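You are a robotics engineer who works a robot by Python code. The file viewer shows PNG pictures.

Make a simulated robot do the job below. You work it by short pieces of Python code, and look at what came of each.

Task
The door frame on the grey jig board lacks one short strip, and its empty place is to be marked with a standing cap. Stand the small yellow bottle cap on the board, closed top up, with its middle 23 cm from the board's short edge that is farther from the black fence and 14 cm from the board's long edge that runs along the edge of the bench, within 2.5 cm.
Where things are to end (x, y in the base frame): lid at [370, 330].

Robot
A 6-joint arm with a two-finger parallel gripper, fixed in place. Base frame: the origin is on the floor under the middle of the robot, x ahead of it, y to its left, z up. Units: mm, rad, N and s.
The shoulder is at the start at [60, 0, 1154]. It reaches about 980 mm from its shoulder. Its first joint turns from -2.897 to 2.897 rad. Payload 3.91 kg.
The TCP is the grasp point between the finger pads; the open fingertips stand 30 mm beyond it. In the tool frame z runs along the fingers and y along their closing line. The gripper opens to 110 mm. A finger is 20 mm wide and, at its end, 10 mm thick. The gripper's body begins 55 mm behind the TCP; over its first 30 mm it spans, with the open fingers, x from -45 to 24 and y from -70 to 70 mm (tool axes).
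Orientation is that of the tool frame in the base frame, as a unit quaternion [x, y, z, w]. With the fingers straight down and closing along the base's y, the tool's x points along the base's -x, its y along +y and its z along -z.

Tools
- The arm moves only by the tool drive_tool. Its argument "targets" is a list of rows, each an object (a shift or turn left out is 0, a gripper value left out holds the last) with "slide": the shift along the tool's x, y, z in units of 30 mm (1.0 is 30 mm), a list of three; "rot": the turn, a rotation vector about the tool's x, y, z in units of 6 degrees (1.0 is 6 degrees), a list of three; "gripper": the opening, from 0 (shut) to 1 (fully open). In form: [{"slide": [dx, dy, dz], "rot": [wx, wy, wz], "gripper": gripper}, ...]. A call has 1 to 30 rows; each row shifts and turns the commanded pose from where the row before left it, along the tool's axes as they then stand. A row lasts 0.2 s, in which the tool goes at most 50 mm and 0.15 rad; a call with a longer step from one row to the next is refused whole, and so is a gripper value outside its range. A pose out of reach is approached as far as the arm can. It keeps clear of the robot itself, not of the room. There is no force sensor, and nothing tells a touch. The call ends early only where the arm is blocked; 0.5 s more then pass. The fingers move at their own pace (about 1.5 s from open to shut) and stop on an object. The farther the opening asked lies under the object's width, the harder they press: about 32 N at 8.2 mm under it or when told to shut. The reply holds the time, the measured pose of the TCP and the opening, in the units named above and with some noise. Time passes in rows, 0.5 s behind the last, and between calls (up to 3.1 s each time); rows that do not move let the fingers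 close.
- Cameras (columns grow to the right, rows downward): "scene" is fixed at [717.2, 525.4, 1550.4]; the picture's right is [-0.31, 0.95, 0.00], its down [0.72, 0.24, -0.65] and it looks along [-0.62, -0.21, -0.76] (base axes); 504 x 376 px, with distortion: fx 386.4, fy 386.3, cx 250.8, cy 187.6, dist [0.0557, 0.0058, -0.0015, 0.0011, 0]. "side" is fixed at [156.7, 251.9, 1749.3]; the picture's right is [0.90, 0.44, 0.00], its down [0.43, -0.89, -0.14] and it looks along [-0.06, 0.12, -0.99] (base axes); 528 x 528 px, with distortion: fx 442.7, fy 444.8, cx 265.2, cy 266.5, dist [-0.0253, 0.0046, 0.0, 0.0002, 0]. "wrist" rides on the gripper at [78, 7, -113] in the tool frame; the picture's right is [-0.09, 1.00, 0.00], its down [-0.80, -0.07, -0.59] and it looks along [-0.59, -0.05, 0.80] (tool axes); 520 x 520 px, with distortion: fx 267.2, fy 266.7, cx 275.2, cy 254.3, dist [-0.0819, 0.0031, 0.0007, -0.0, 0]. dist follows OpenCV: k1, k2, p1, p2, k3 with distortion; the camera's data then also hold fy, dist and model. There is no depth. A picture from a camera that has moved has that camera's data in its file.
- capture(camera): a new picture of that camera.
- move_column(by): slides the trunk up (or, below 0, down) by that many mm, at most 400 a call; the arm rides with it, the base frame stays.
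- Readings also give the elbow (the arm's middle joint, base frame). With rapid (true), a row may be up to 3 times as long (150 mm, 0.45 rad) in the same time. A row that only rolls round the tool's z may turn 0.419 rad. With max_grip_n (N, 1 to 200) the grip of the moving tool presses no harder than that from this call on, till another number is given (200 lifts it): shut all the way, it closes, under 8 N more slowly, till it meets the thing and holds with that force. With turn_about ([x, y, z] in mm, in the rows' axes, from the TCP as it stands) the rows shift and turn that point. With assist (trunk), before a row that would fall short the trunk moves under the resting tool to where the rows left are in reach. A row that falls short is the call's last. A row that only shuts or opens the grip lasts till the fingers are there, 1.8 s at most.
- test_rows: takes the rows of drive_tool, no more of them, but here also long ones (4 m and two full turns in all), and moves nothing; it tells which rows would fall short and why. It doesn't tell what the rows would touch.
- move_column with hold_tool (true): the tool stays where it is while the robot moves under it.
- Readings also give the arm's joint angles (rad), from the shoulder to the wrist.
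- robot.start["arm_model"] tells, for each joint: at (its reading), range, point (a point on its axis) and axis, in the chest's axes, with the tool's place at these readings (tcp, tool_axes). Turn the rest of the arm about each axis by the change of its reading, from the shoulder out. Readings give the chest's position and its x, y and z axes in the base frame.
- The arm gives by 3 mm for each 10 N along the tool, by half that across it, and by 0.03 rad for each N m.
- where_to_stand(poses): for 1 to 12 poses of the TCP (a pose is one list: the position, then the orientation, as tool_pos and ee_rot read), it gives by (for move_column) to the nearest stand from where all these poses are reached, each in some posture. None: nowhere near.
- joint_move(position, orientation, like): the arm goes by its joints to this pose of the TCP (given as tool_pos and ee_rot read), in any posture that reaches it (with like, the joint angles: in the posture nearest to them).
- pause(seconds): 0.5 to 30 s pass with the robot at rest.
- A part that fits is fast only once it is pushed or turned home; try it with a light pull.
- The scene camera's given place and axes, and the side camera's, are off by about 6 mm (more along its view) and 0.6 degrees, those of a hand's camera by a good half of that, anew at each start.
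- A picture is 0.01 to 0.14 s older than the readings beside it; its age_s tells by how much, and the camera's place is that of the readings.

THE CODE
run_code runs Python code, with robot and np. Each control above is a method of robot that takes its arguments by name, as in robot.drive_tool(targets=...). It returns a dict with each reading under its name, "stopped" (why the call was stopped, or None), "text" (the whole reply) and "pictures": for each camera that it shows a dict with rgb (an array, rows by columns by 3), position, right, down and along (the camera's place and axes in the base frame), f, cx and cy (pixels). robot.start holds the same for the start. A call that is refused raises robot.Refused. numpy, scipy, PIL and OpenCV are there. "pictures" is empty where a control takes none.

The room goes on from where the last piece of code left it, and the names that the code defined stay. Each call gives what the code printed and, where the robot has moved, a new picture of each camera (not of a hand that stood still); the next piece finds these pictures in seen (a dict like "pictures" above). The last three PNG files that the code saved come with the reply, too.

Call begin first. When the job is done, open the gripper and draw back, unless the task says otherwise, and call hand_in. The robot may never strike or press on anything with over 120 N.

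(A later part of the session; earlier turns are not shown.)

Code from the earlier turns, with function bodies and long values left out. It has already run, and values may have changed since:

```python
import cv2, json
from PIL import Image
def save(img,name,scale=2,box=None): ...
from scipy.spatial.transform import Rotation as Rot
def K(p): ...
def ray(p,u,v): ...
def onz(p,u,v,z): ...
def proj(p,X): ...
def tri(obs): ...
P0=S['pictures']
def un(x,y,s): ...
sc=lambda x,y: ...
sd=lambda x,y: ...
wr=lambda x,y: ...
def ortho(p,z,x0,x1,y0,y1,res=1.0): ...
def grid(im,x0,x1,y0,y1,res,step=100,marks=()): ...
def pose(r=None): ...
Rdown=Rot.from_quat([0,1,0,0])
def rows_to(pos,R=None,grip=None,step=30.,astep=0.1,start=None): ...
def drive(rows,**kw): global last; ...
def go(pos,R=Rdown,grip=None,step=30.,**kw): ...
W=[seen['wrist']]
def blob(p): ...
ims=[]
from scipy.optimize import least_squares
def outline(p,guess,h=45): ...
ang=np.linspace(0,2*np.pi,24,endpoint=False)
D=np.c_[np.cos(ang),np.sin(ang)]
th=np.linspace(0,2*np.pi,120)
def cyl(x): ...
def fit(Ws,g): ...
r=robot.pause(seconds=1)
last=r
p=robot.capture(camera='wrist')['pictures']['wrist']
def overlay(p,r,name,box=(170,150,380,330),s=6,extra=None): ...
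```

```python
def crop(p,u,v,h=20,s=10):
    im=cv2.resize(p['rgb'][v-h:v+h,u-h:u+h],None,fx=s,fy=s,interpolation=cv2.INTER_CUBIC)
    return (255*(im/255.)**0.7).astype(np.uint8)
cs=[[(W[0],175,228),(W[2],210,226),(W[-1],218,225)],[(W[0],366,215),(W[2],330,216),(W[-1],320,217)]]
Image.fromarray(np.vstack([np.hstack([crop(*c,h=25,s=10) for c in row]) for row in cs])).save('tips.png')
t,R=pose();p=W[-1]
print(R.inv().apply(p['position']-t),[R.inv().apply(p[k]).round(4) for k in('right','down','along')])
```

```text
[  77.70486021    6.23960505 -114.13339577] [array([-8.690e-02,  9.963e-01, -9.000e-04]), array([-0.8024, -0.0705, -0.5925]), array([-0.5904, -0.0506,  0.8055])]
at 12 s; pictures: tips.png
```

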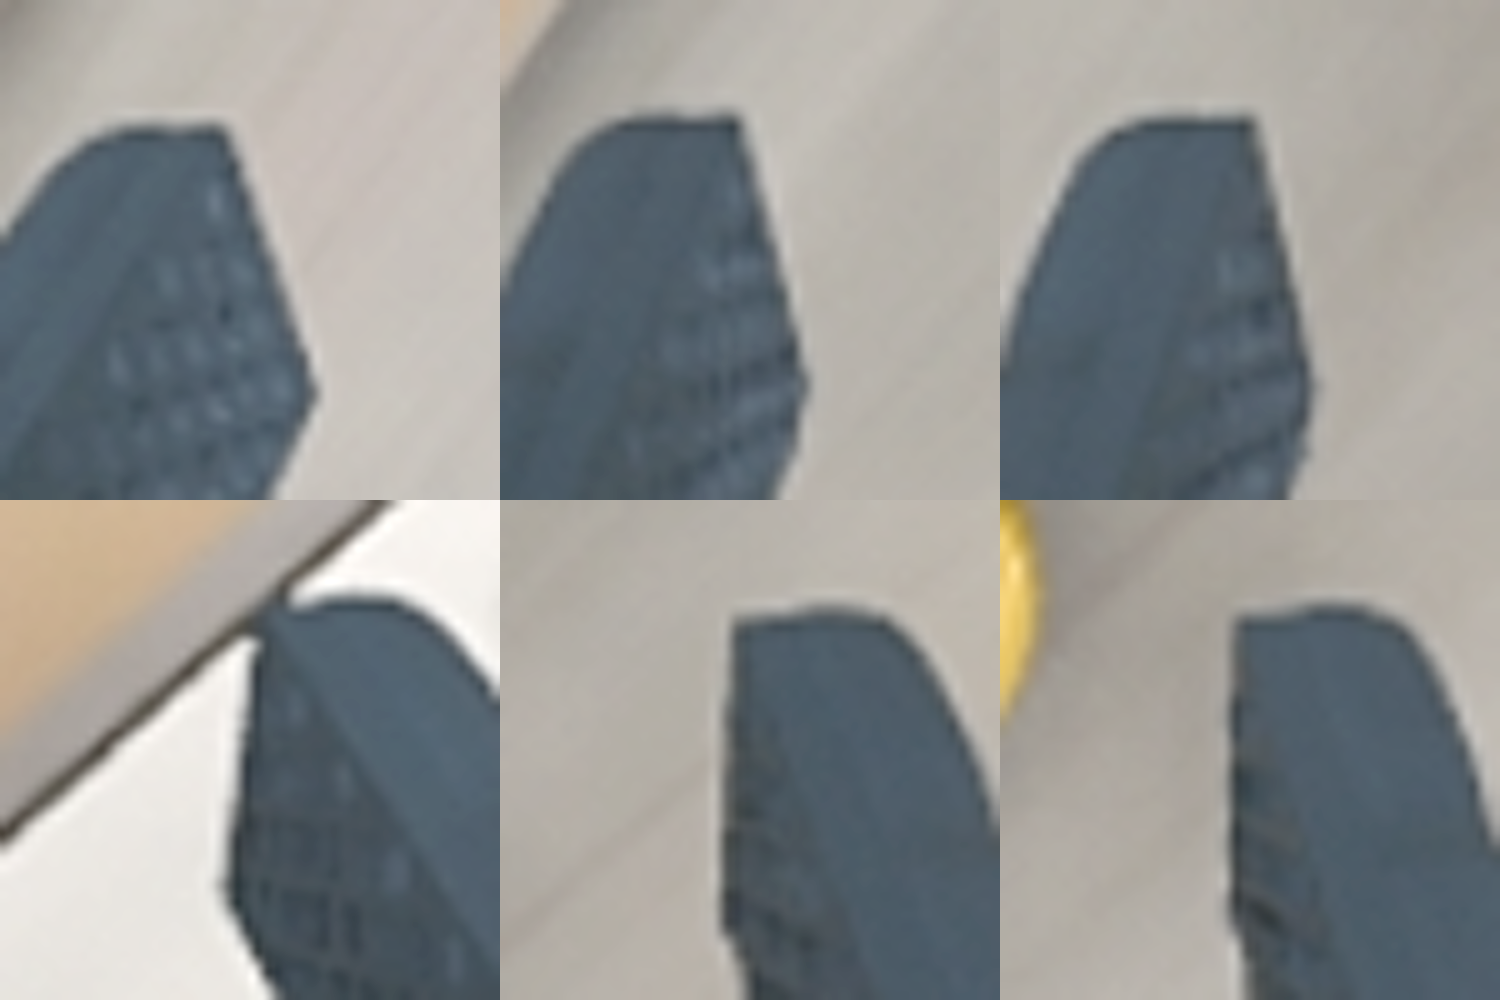

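```python
FO=[(109.9,-1,10,172.15,215.05),(109.9,-1,-10,181.25,242.05),(66.4,-1,10,208.35,212.05),(66.4,-1,-10,215.25,239.05),(55.6,-1,10,217.95,211.25),(55.6,-1,-10,223.95,238.05),
(109.9,1,10,366.75,200.25),(109.9,1,-10,362.75,228.05),(66.4,1,10,327.95,202.55),(55.6,1,10,318.05,203.35)]
t,R=pose();p=W[-1]
pt=dict(p);pt['position']=R.inv().apply(p['position']-t)
for k in('right','down','along'):pt[k]=R.inv().apply(p[k])
def corr(p,e):
    q=dict(p);M=np.array([p['right'],p['down'],p['along']]).T
    q['position']=p['position']+M@e[:3];M2=M@Rot.from_rotvec(e[3:6]).as_matrix()
    q['right'],q['down'],q['along']=M2.T;return q
O=[(outline(p,[112,576,815])@D.T).max(0) for p in W]
def res(x):
    e=x[:6];pad,hw=x[6:8];c=x[8:]
    q=corr(pt,e)
    a=[(proj(q,[np.sign(xx)*hw,sg*(w/2+pad),30])[0]-[u,v])/0.4 for w,sg,xx,u,v in FO]
    b=[((proj(corr(p,e),cyl(c))@D.T).max(0)-o)/2.0 for p,o in zip(W,O)]
    return np.concatenate(a+b+[e[:3]/3.5,e[3:]/0.006,[pad/1.,(hw-10)/0.7]])
s=least_squares(res,[0,0,0,0,0,0,0,10,112,576,808,820,15.8],x_scale=[1,1,1,.005,.005,.005,1,1,1,1,1,1,1])
print(s.x.round(3));print(np.sqrt(np.diag(np.linalg.inv(s.jac.T@s.jac))).round(3));print((s.fun[:20]*.4).round(2))
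E=s.x[:6];C=s.x[8:]
```

```text
[ 3.38500e+00 -4.51000e+00  5.89600e+00 -7.00000e-03  4.00000e-03
 -1.00000e-03  8.60000e-01  9.33600e+00  1.13281e+02  5.79808e+02
  8.02354e+02  8.13881e+02  1.56810e+01]
[0.596 0.612 0.918 0.004 0.003 0.002 0.252 0.103 0.63  0.277 1.379 1.396
 0.238]
[ 0.    0.13  0.02 -0.46  0.12 -0.05  0.13 -0.08 -0.27 -0.03  0.05  0.27
 -0.31 -0.24  0.21  0.29 -0.1   0.12  0.2   0.01]
at 12 s; pictures: none, as the robot has not moved
```

```python
r=go([113.3,579.8,858],step=6)
r=go([113.3,579.8,845],step=4)
r=robot.pause(seconds=.5);last=r
p=robot.capture(camera='wrist')['pictures']['wrist'];W.append(p)
O.append((outline(p,[112,576,815])@D.T).max(0))
s=least_squares(res,s.x,x_scale=[1,1,1,.005,.005,.005,1,1,1,1,1,1,1]);print(s.x.round(3));E=s.x[:6];C=s.x[8:]
overlay(corr(p,E),last,'ov.png',extra=cyl(C))
q=robot.capture(camera='scene')['pictures']['scene']
save(q['rgb'],'sc.png',10,(320,170,400,235))
```

```text
[113.0, 580.6, 858.0] [-0.001, 1.0, -0.002, -0.001] 55.6 stopped: None
[112.3, 579.8, 845.0] [0.003, 1.0, 0.002, -0.002] 55.6 stopped: None
[ 3.15700e+00 -4.57200e+00  5.88300e+00 -8.00000e-03  5.00000e-03
 -1.00000e-03  8.57000e-01  9.33700e+00  1.13310e+02  5.79952e+02
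  8.02271e+02  8.14067e+02  1.56440e+01]
at 15 s; pictures: scene, wrist, side, ov.png, sc.png
```

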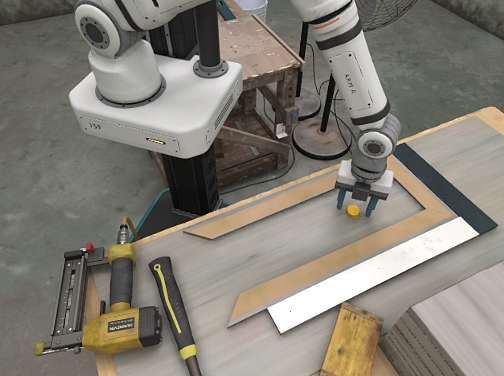

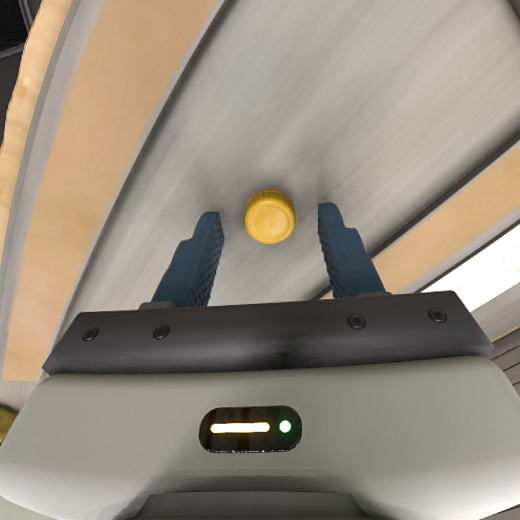

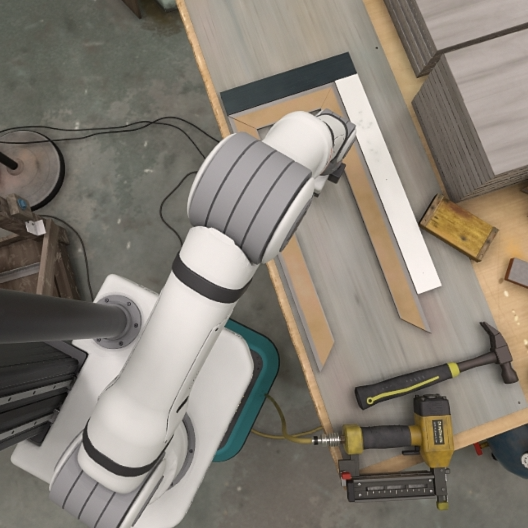

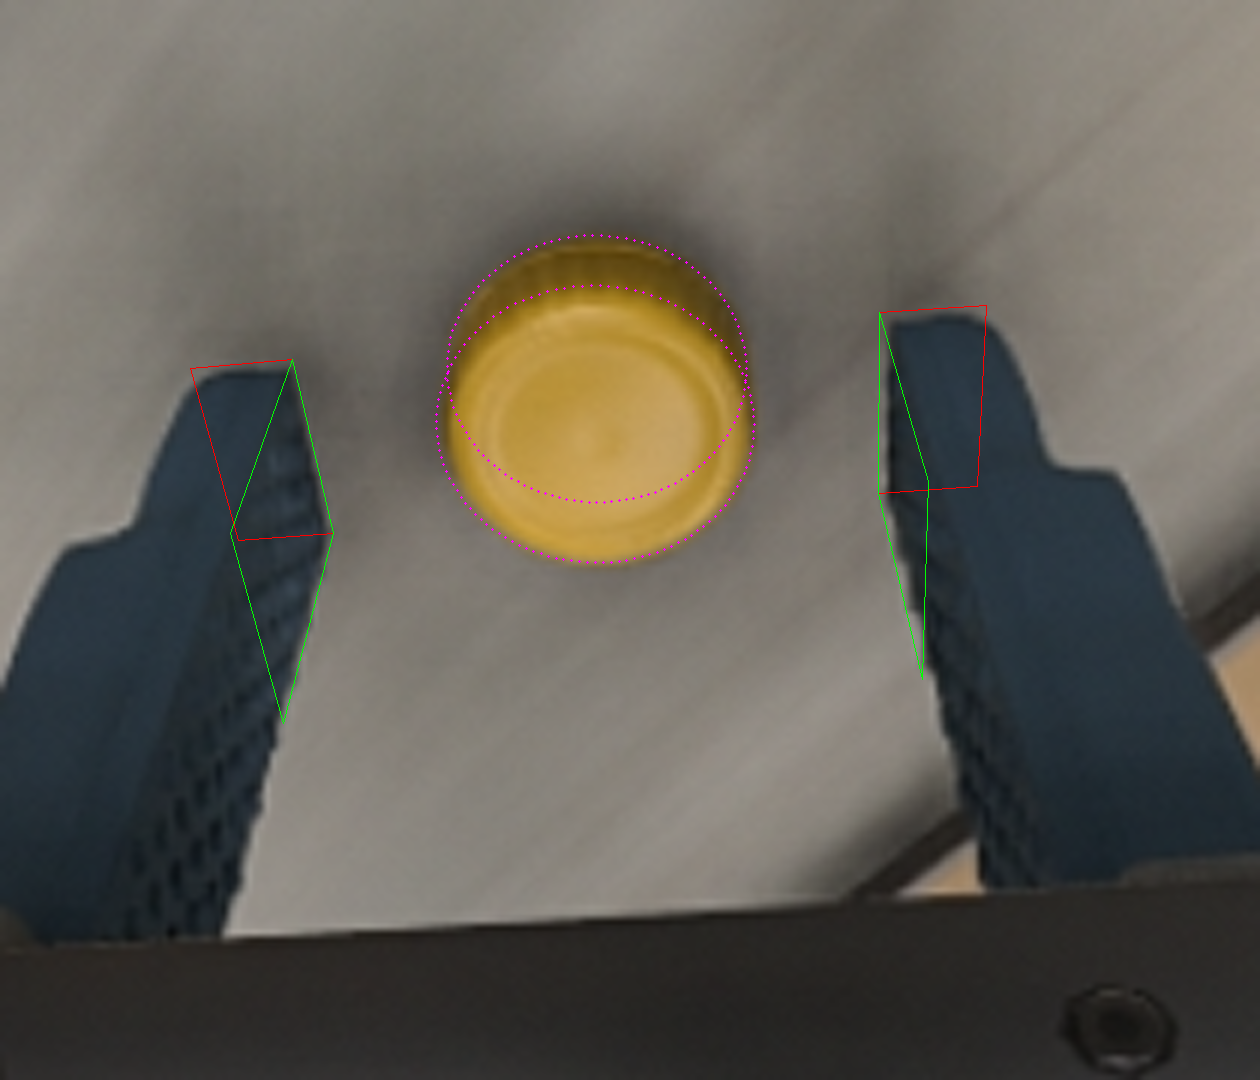

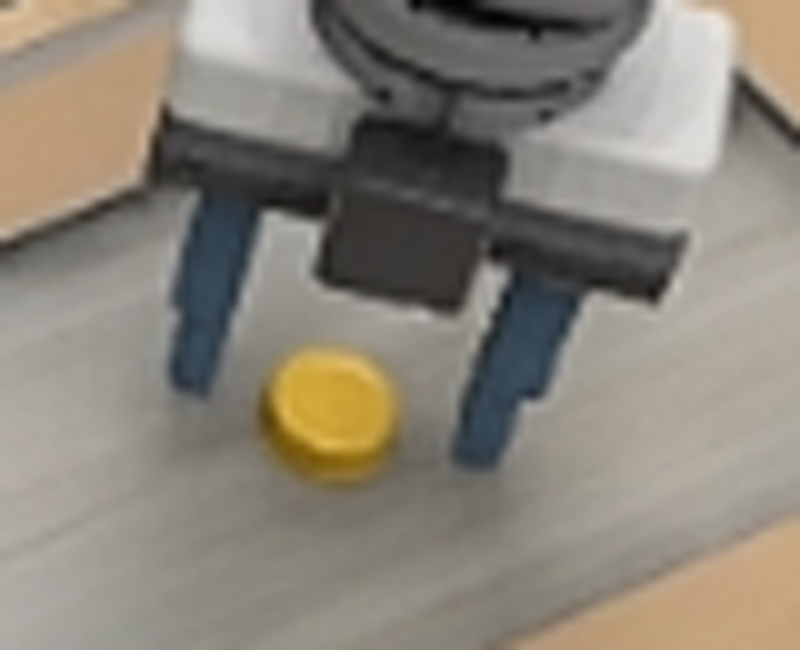

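```python
r=go([113.3,579.8,835],step=3)
r=robot.pause(seconds=.5);last=r;print(r['tool_pos'],r['ee_rot'])
p=robot.capture(camera='wrist')['pictures']['wrist']
overlay(corr(p,E),last,'ov.png',extra=cyl(C))
q=robot.capture(camera='scene')['pictures']['scene']
save(q['rgb'],'sc.png',10,(320,170,400,235))
```

```text
[113.6, 579.1, 833.7] [0.0, 1.0, -0.002, 0.004] 55.6 stopped: None
[113.7, 579.0, 833.4] [0.0, 1.0, -0.002, 0.004]
at 16 s; pictures: scene, wrist, side, ov.png, sc.png
```

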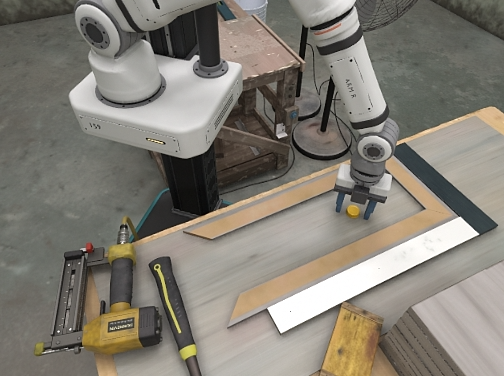

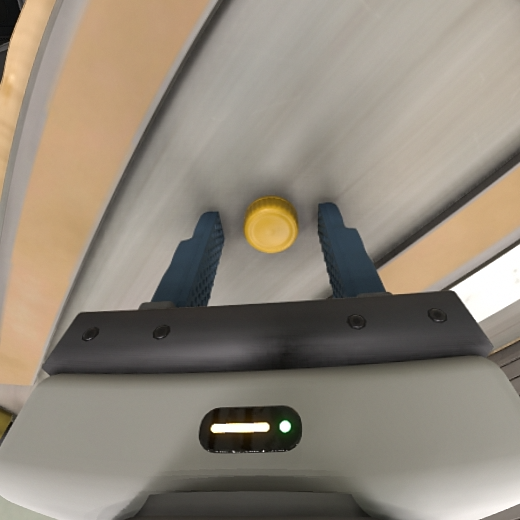

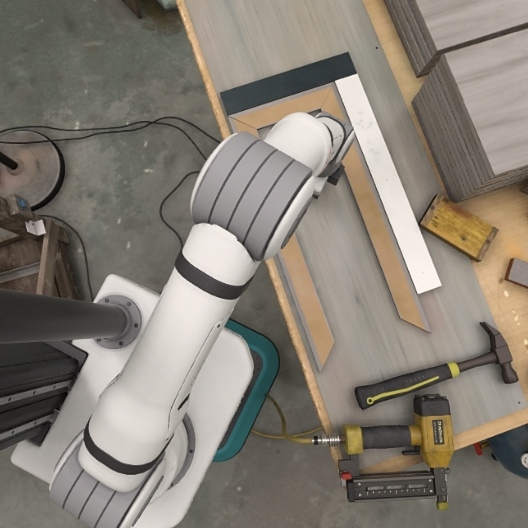

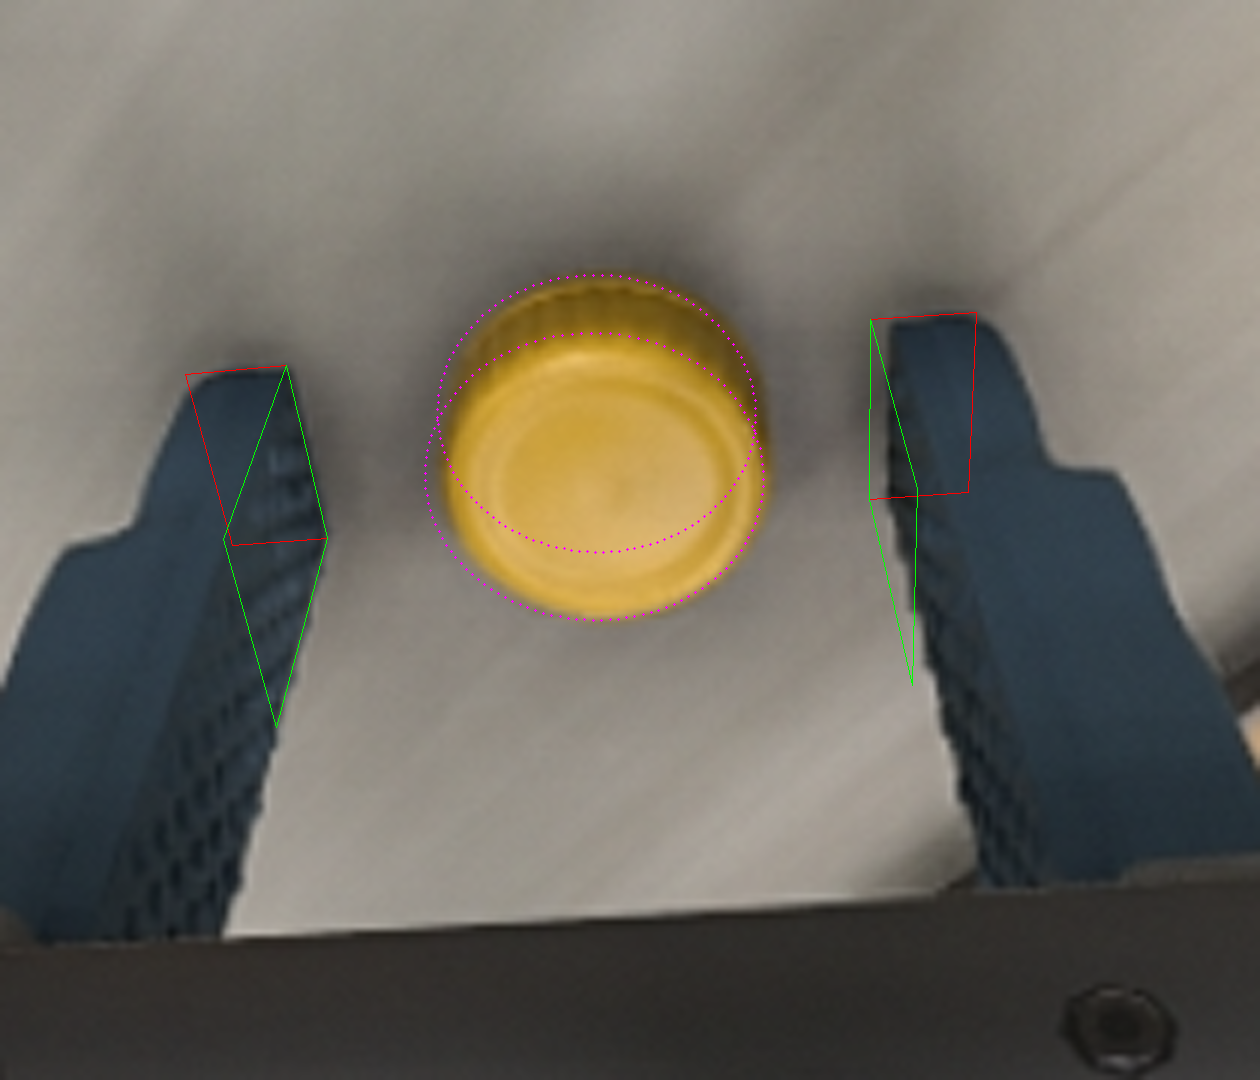

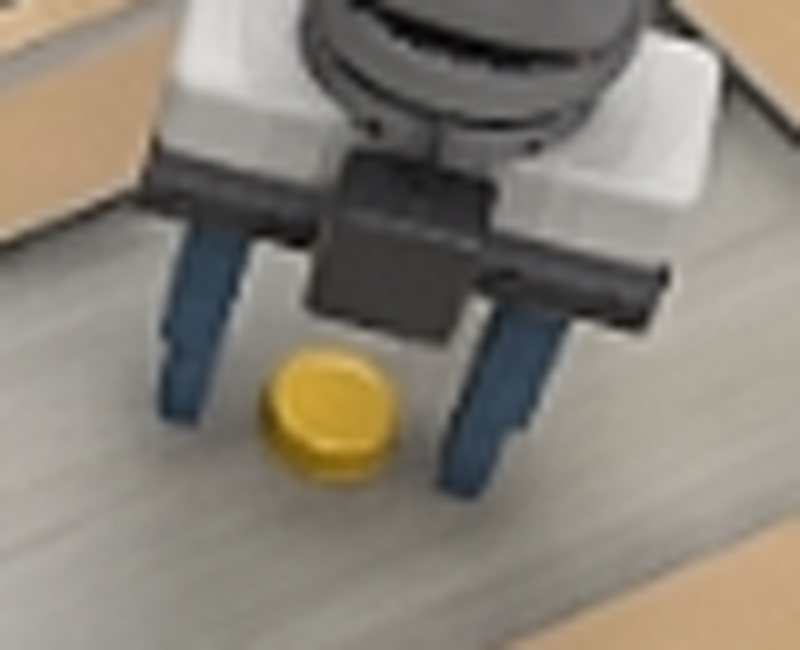

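```python
r=drive([{'gripper':0.0}]+[{}]*4,max_grip_n=12)
G=dict(last)
pg=robot.capture(camera='wrist')['pictures']['wrist']
save(pg['rgb'],'g.png',6,(200,170,340,290))
```

```text
[113.4, 579.6, 833.4] [0.0, 1.0, -0.002, 0.004] 30.7 stopped: None
at 20 s; pictures: scene, wrist, side, g.png
```

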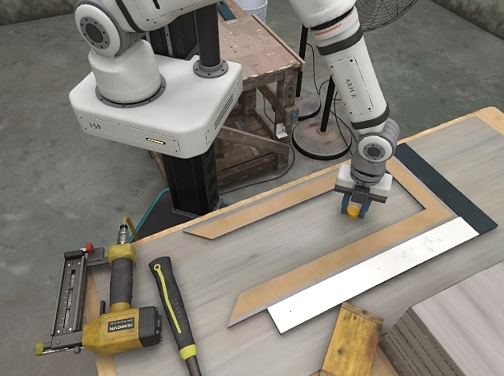

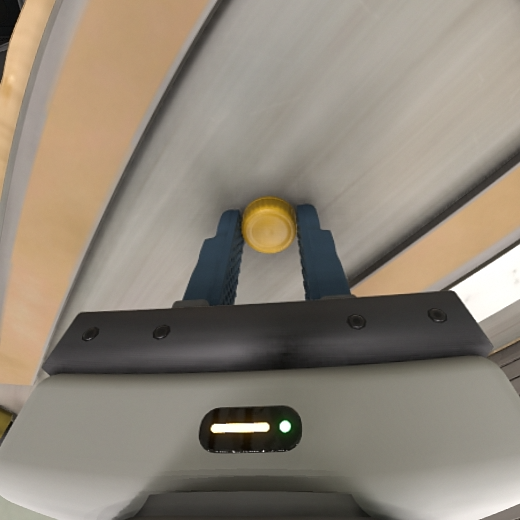

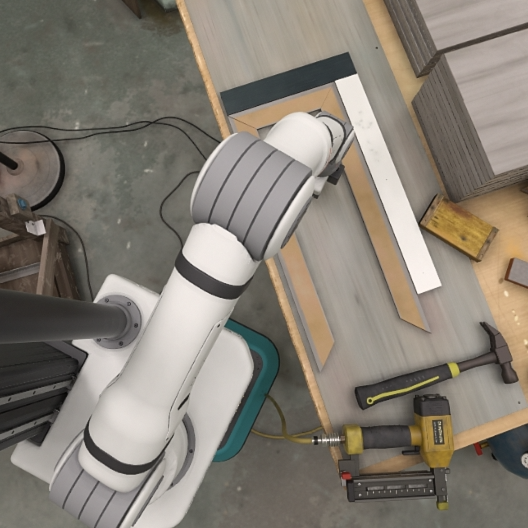

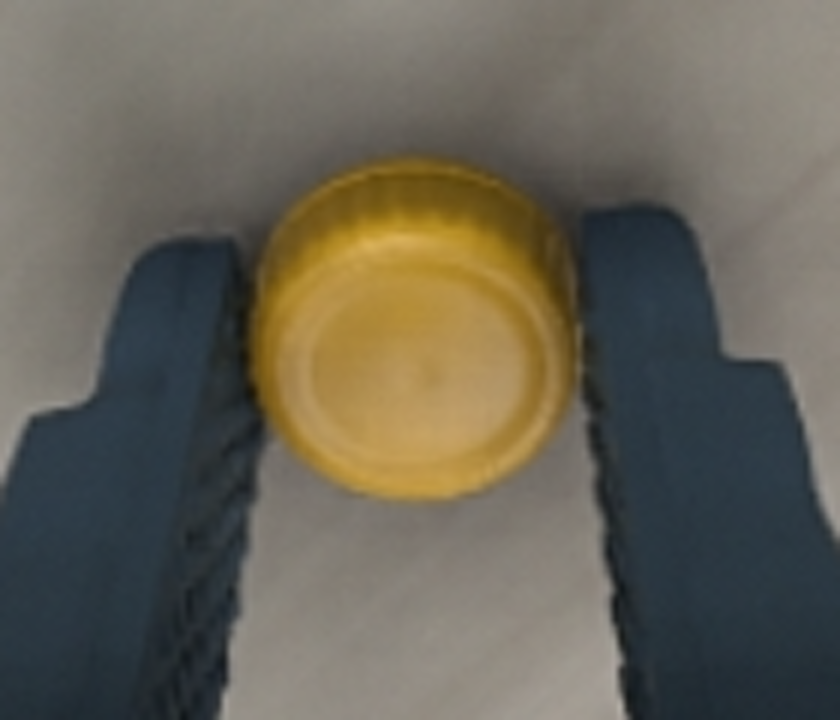

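```python
r=go([113.4,579.6,850],step=6)
r=go([113.4,579.6,930],step=20)
p=robot.capture(camera='wrist')['pictures']['wrist']
save(p['rgb'],'g.png',6,(200,170,340,290))
print(robot.test_rows(targets=rows_to([370,330,930],Rdown,step=20))['text'])
```

```text
[114.2, 578.8, 851.0] [-0.001, 1.0, 0.002, -0.001] 30.7 stopped: None
[112.6, 579.6, 931.5] [-0.002, 1.0, 0.0, 0.0] 30.7 stopped: None
every row is in reach
at 23 s; pictures: scene, wrist, side, g.png
```

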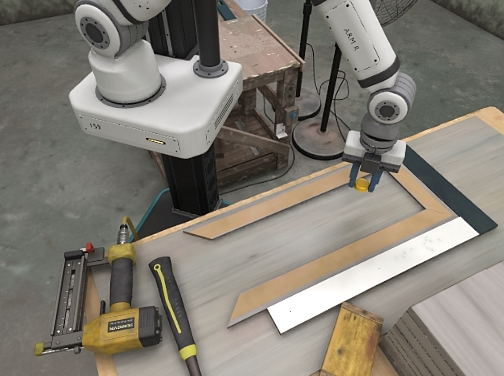

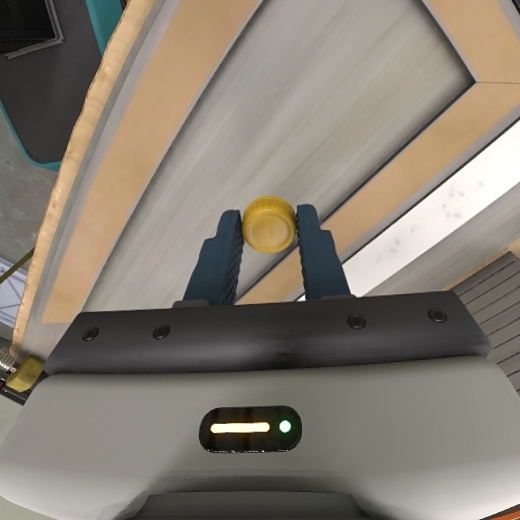

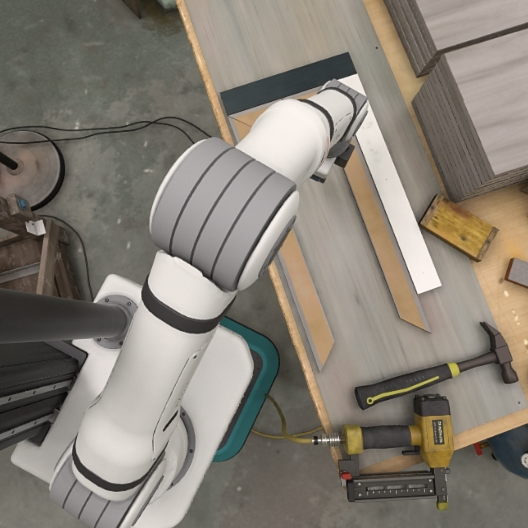

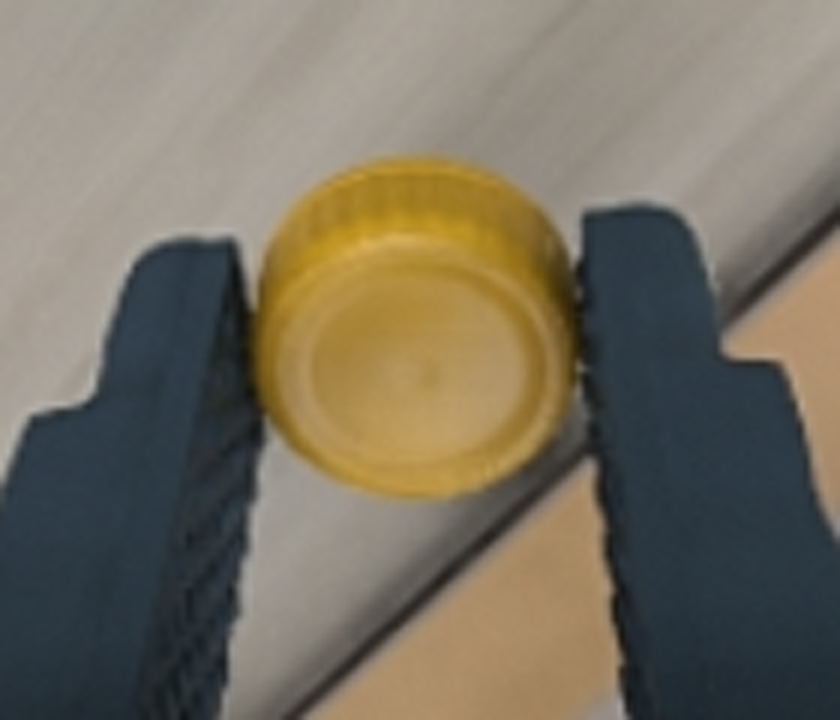

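```python
r=go([370,330,930],step=20)
r=robot.pause(seconds=.5);last=r;print(r['text'])
p=robot.capture(camera='wrist')['pictures']['wrist']
B=(150,750,0,600)
Image.fromarray(grid(ortho(corr(p,E),802,*B,0.6),*B,0.6,marks=[(370,330)])).save('o_w.png')
```

```text
[370.3, 328.7, 929.0] [0.003, 1.0, -0.003, 0.0] 30.7 stopped: None
time: 27.1
tool_pos: [370.4, 329.6, 927.4]
ee_rot: [0.003, 1.0, 0.001, -0.002]
gripper_width: 30.7
joint angles: [-0.813, 0.63, 0.0, 2.091, 0.009, 0.422, 0.813]
elbow: [244.6, 196.0, 1456.8]
trunk travel left (down, up): [-579.0, 31.0]
chest position: [-1.4, -0.3, 1153.4]
chest axes: [[1.0, 0.0, -0.0001], [0.0, 1.0, 0.0001], [0.0001, -0.0001, 1.0]]
at 27 s; pictures: scene, wrist, side, o_w.png
```

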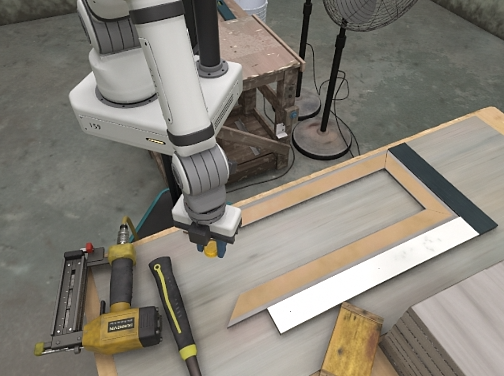

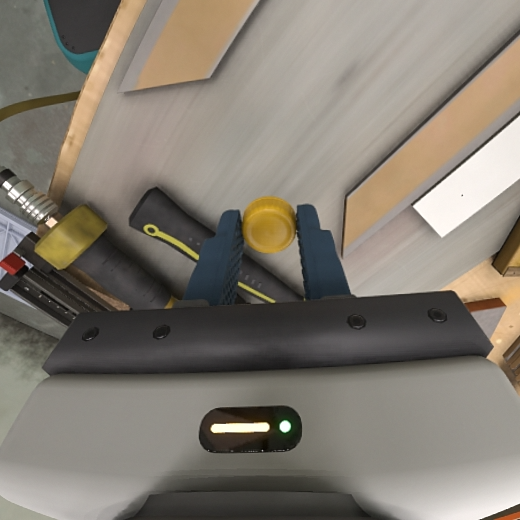

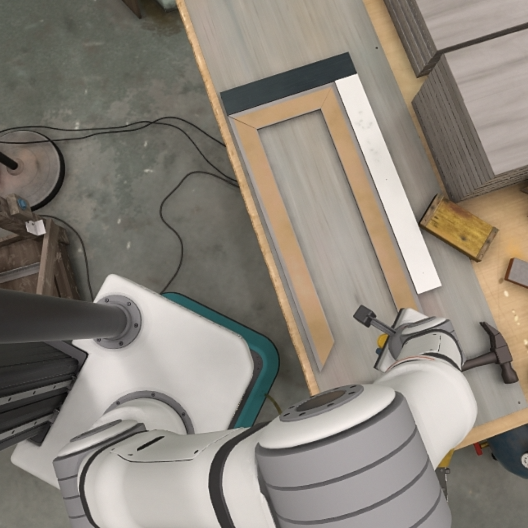

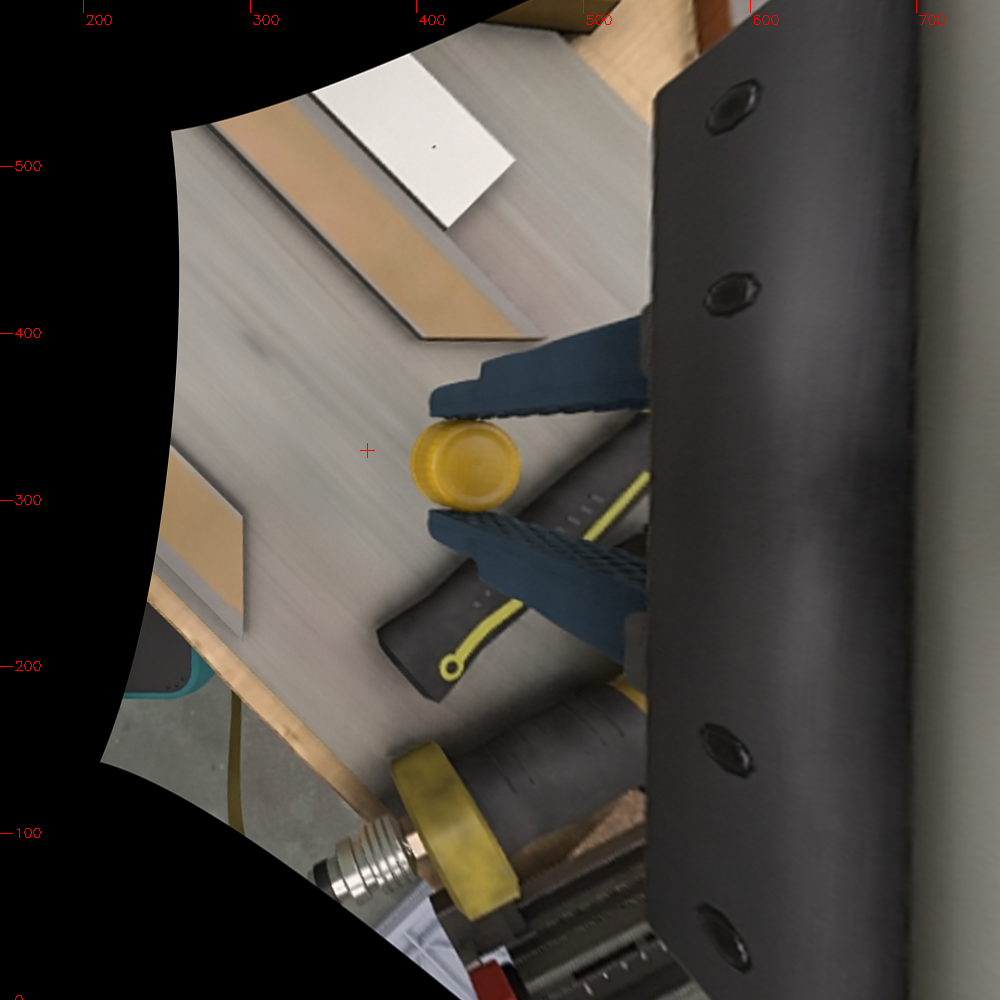

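```python
a=np.array([-1,1])/2**.5; b=np.array([1,1])/2**.5
def aligned(p,z=802,res=0.5):
    s_=np.arange(-280,100,res);t_=np.arange(-200,330,res)
    T,Sx=np.meshgrid(t_,s_[::-1])
    XY=np.array([370,330])+Sx.ravel()[:,None]*a+T.ravel()[:,None]*b
    uv=proj(p,np.c_[XY,np.full(len(XY),z)]).reshape(*T.shape,2).astype(np.float32)
    im=cv2.remap(p['rgb'],uv[...,0],uv[...,1],cv2.INTER_CUBIC)
    f=lambda s,t:(int((t+200)/res),int((100-s)/res))
    cv2.drawMarker(im,f(0,0),(255,0,0),cv2.MARKER_CROSS,14,1)
    for k in range(-280,100,20): cv2.line(im,f(k,-140),f(k+5,-140),(255,0,0),1)
    for k in range(-200,330,20): cv2.line(im,f(-230,k),f(-230,k+5),(255,0,0),1)
    return im
Image.fromarray(aligned(corr(p,E))).save('a_w.png')
Image.fromarray(aligned(P0['side'],812)).save('a_s.png')
```

```text
at 27 s; pictures: a_w.png, a_s.png
```

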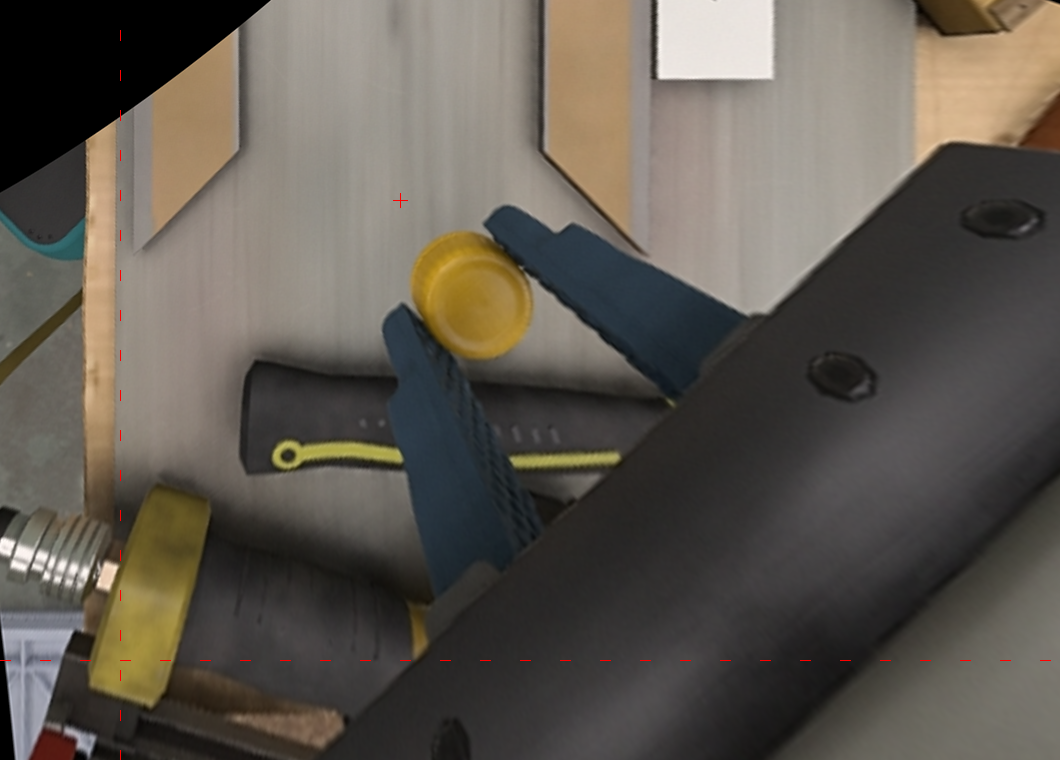

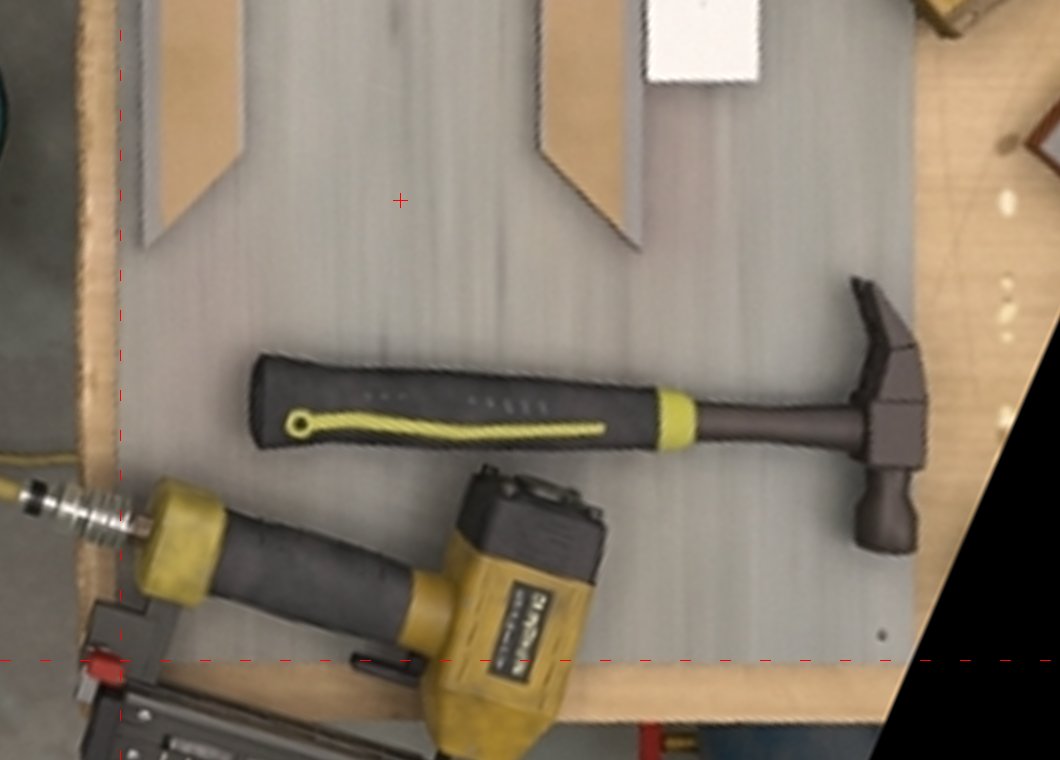

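```python
r=go([370,329,860],step=12)
r=go([370,329,840],step=5)
last=robot.pause(seconds=.5);print(last['tool_pos'])
r=go([370,329,833.4],step=1.5)
last=robot.pause(seconds=.5);print(last['tool_pos'],last['ee_rot'],last['gripper_width'])
p=robot.capture(camera='wrist')['pictures']['wrist']
save(p['rgb'],'g.png',6,(200,170,340,290))
q=robot.capture(camera='scene')['pictures']['scene']
save(q['rgb'],'sc.png',10,(170,230,260,310))
```

```text
[370.4, 327.0, 861.2] [-0.003, 1.0, -0.003, 0.0] 30.7 stopped: None
[370.3, 330.0, 840.9] [0.002, 1.0, 0.003, 0.003] 30.7 stopped: None
[370.4, 330.0, 840.8]
[368.6, 329.6, 834.8] [0.002, 1.0, -0.001, -0.001] 30.7 stopped: None
[368.6, 329.6, 834.8] [0.002, 1.0, -0.001, -0.001] 30.7
at 33 s; pictures: scene, wrist, side, g.png, sc.png
```

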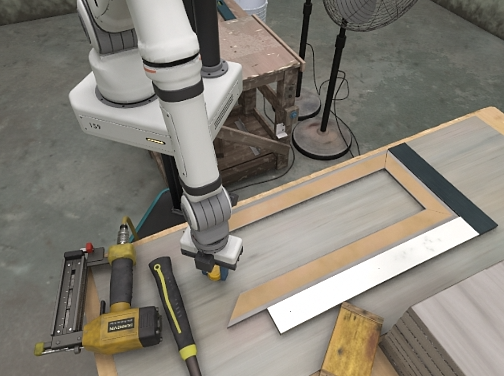

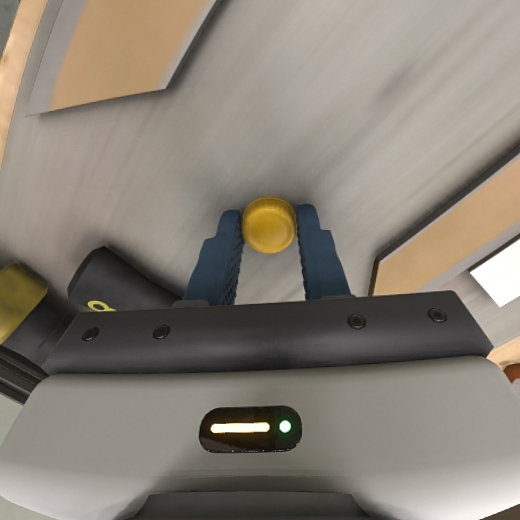

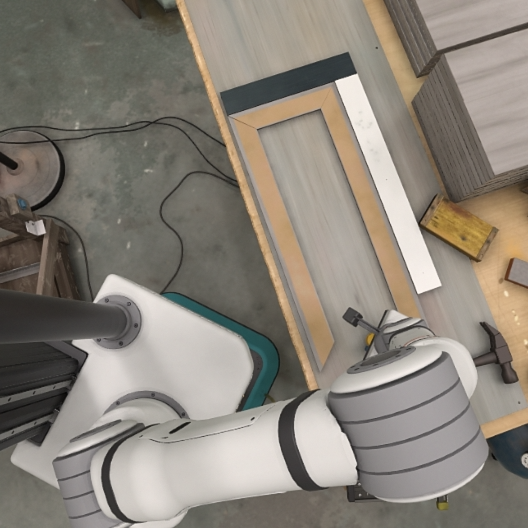

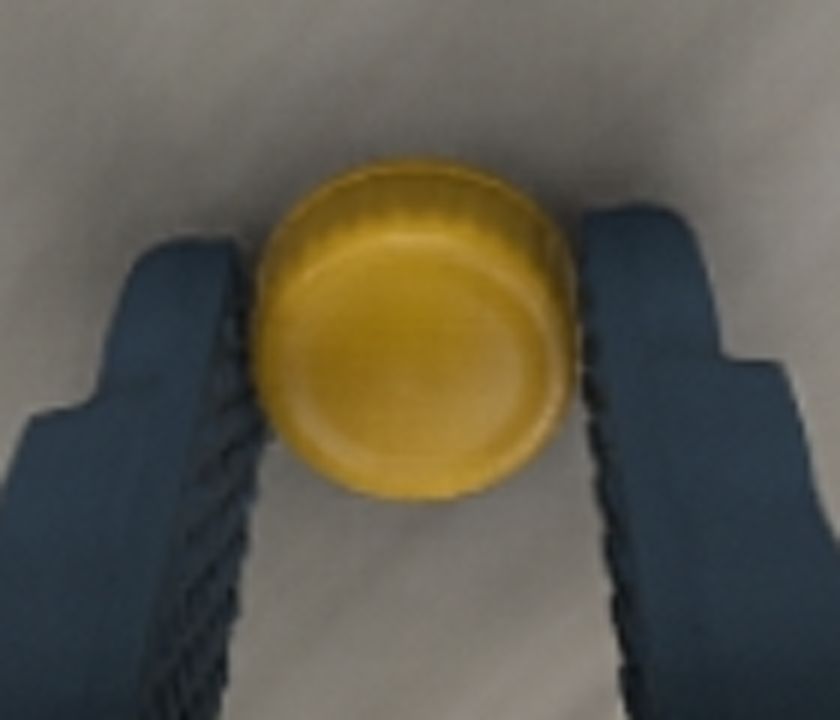

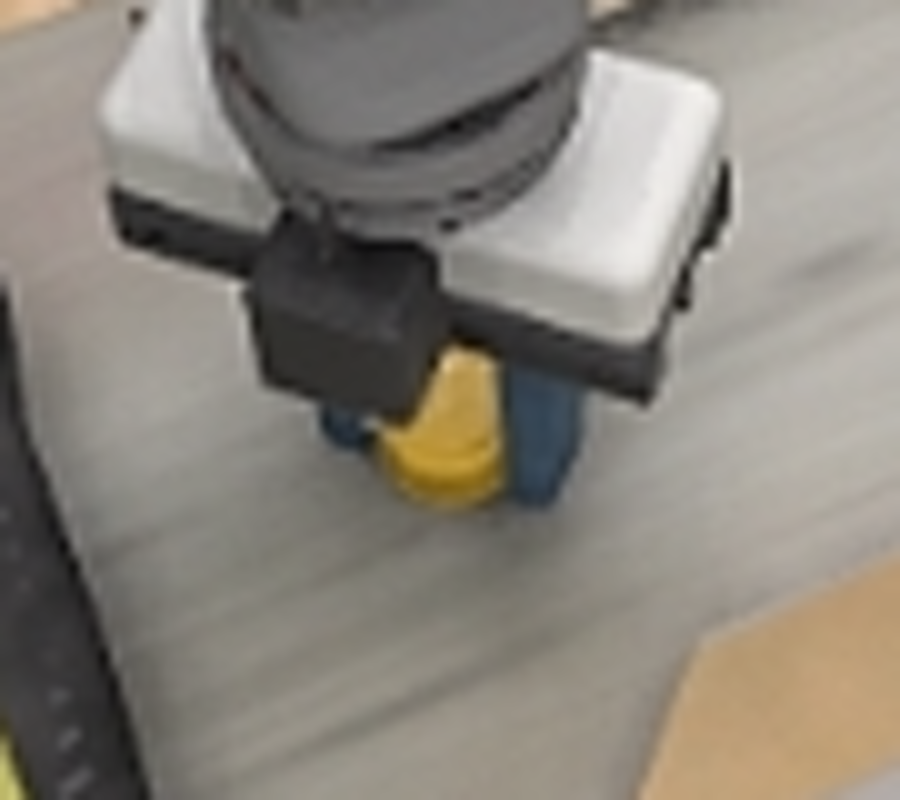

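```python
r=drive([{'slide':[0,0,0.8/30]}]*2+[{}]*2)
print(outline(pg,np.array(G['tool_pos'])-[0,0,24]).mean(0))
p=robot.capture(camera='wrist')['pictures']['wrist']
print(outline(p,np.array(last['tool_pos'])-[0,0,24]).mean(0))
save(p['rgb'],'g.png',6,(200,170,340,290))
```

```text
[368.6, 329.6, 834.7] [0.002, 1.0, -0.002, 0.0] 30.7 stopped: None
[268.68569292 224.27409438]
[268.8459041  224.37570763]
at 34 s; pictures: scene, wrist, side, g.png
```

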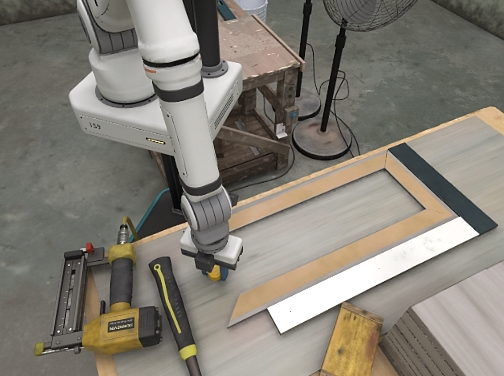

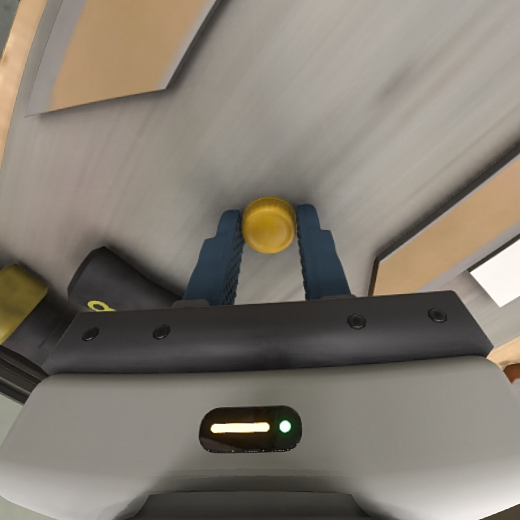

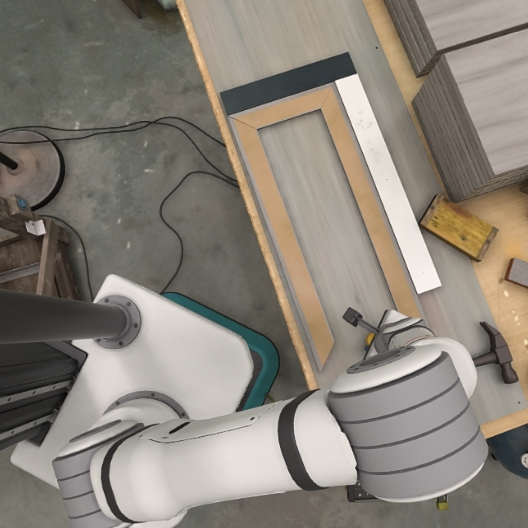

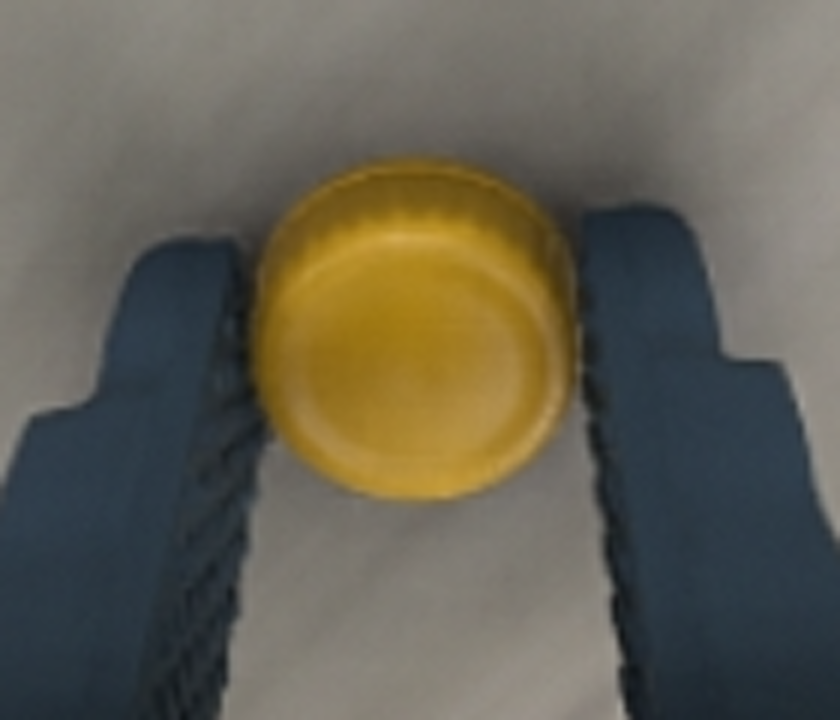

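```python
r=drive([{'slide':[0,0,-1.6/30]},{}])
r=drive([{'gripper':0.30},{'gripper':0.36},{'gripper':0.5},{},{}])
if last['gripper_width']>48:
    t,R=pose()
    r=go([t[0],t[1],865],step=8)
    r=go([t[0],t[1],930],step=20)
    last=robot.pause(seconds=.5)
    W2=[robot.capture(camera='wrist')['pictures']['wrist']]
    save(W2[0]['rgb'],'g.png',6,(210,110,340,240))
```

```text
[368.7, 329.1, 834.7] [0.002, 1.0, -0.002, -0.002] 30.7 stopped: None
[369.7, 328.4, 833.2] [-0.001, 1.0, -0.001, 0.0] 55.0 stopped: None
[368.2, 328.4, 865.2] [0.001, 1.0, -0.002, 0.0] 55.3 stopped: None
[370.1, 329.7, 929.4] [-0.001, 1.0, 0.003, 0.0] 55.3 stopped: None
at 40 s; pictures: scene, wrist, side, g.png
```

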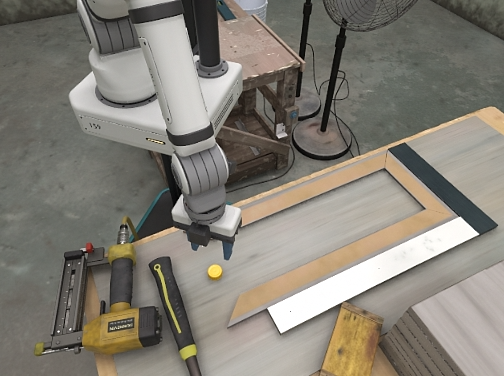

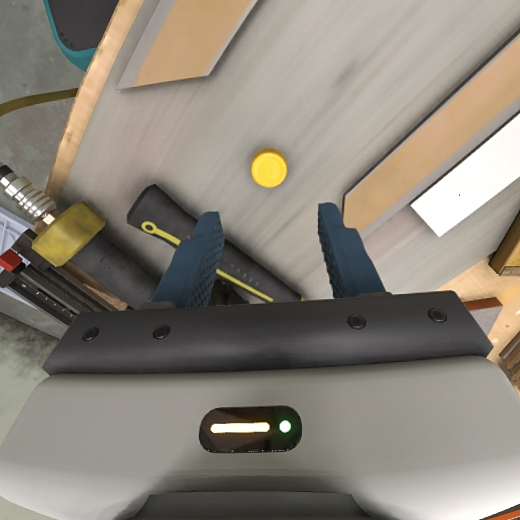

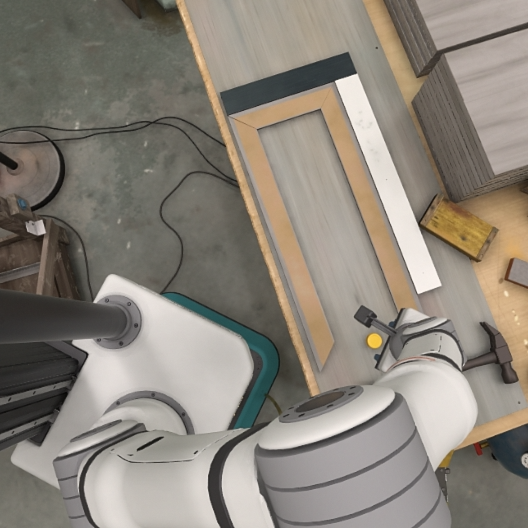

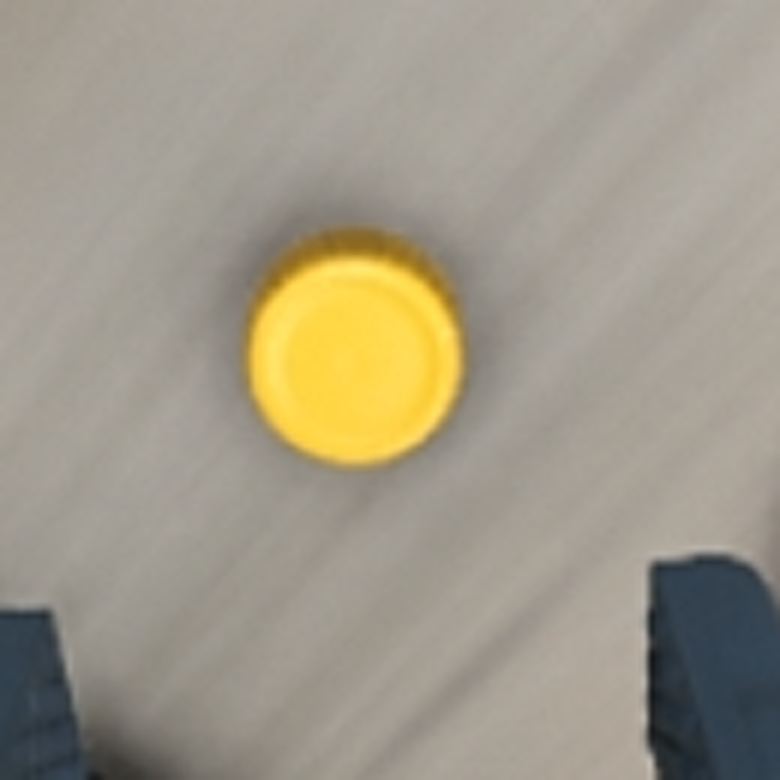

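```python
r=go([330,370,1020],grip=1.0,step=20)
last=robot.pause(seconds=.5)
W2.append(robot.capture(camera='wrist')['pictures']['wrist'])
r=go([112,560,1080],step=25)
last=robot.pause(seconds=1)
print('wrist fit',fit([corr(p,E) for p in W2],[370,329,810]))
ps=robot.capture(camera='side')['pictures']['side'];pc=robot.capture(camera='scene')['pictures']['scene']
print('fixed fit',fit([ps,pc],[370,329,818]))
Image.fromarray(aligned(ps,812)).save('a_s.png')
Image.fromarray(cv2.resize(np.hstack([cv2.absdiff(pc['rgb'],P0['scene']['rgb']),cv2.absdiff(ps['rgb'],P0['side']['rgb'])[140:516]]),None,fx=1.5,fy=1.5)).save('diff.png')
```

```text
[331.4, 369.6, 1021.4] [-0.001, 1.0, 0.0, -0.004] 110.0 stopped: None
[111.4, 560.9, 1075.4] [-0.001, 1.0, -0.002, 0.002] 110.0 stopped: None
wrist fit (array([368.5, 328.2, 806.1, 816.1,  15.8]), np.float64(0.3))
fixed fit (array([368.3, 329.1, 818.1, 827.9,  16. ]), np.float64(0.25))
at 46 s; pictures: scene, wrist, side, a_s.png, diff.png
```

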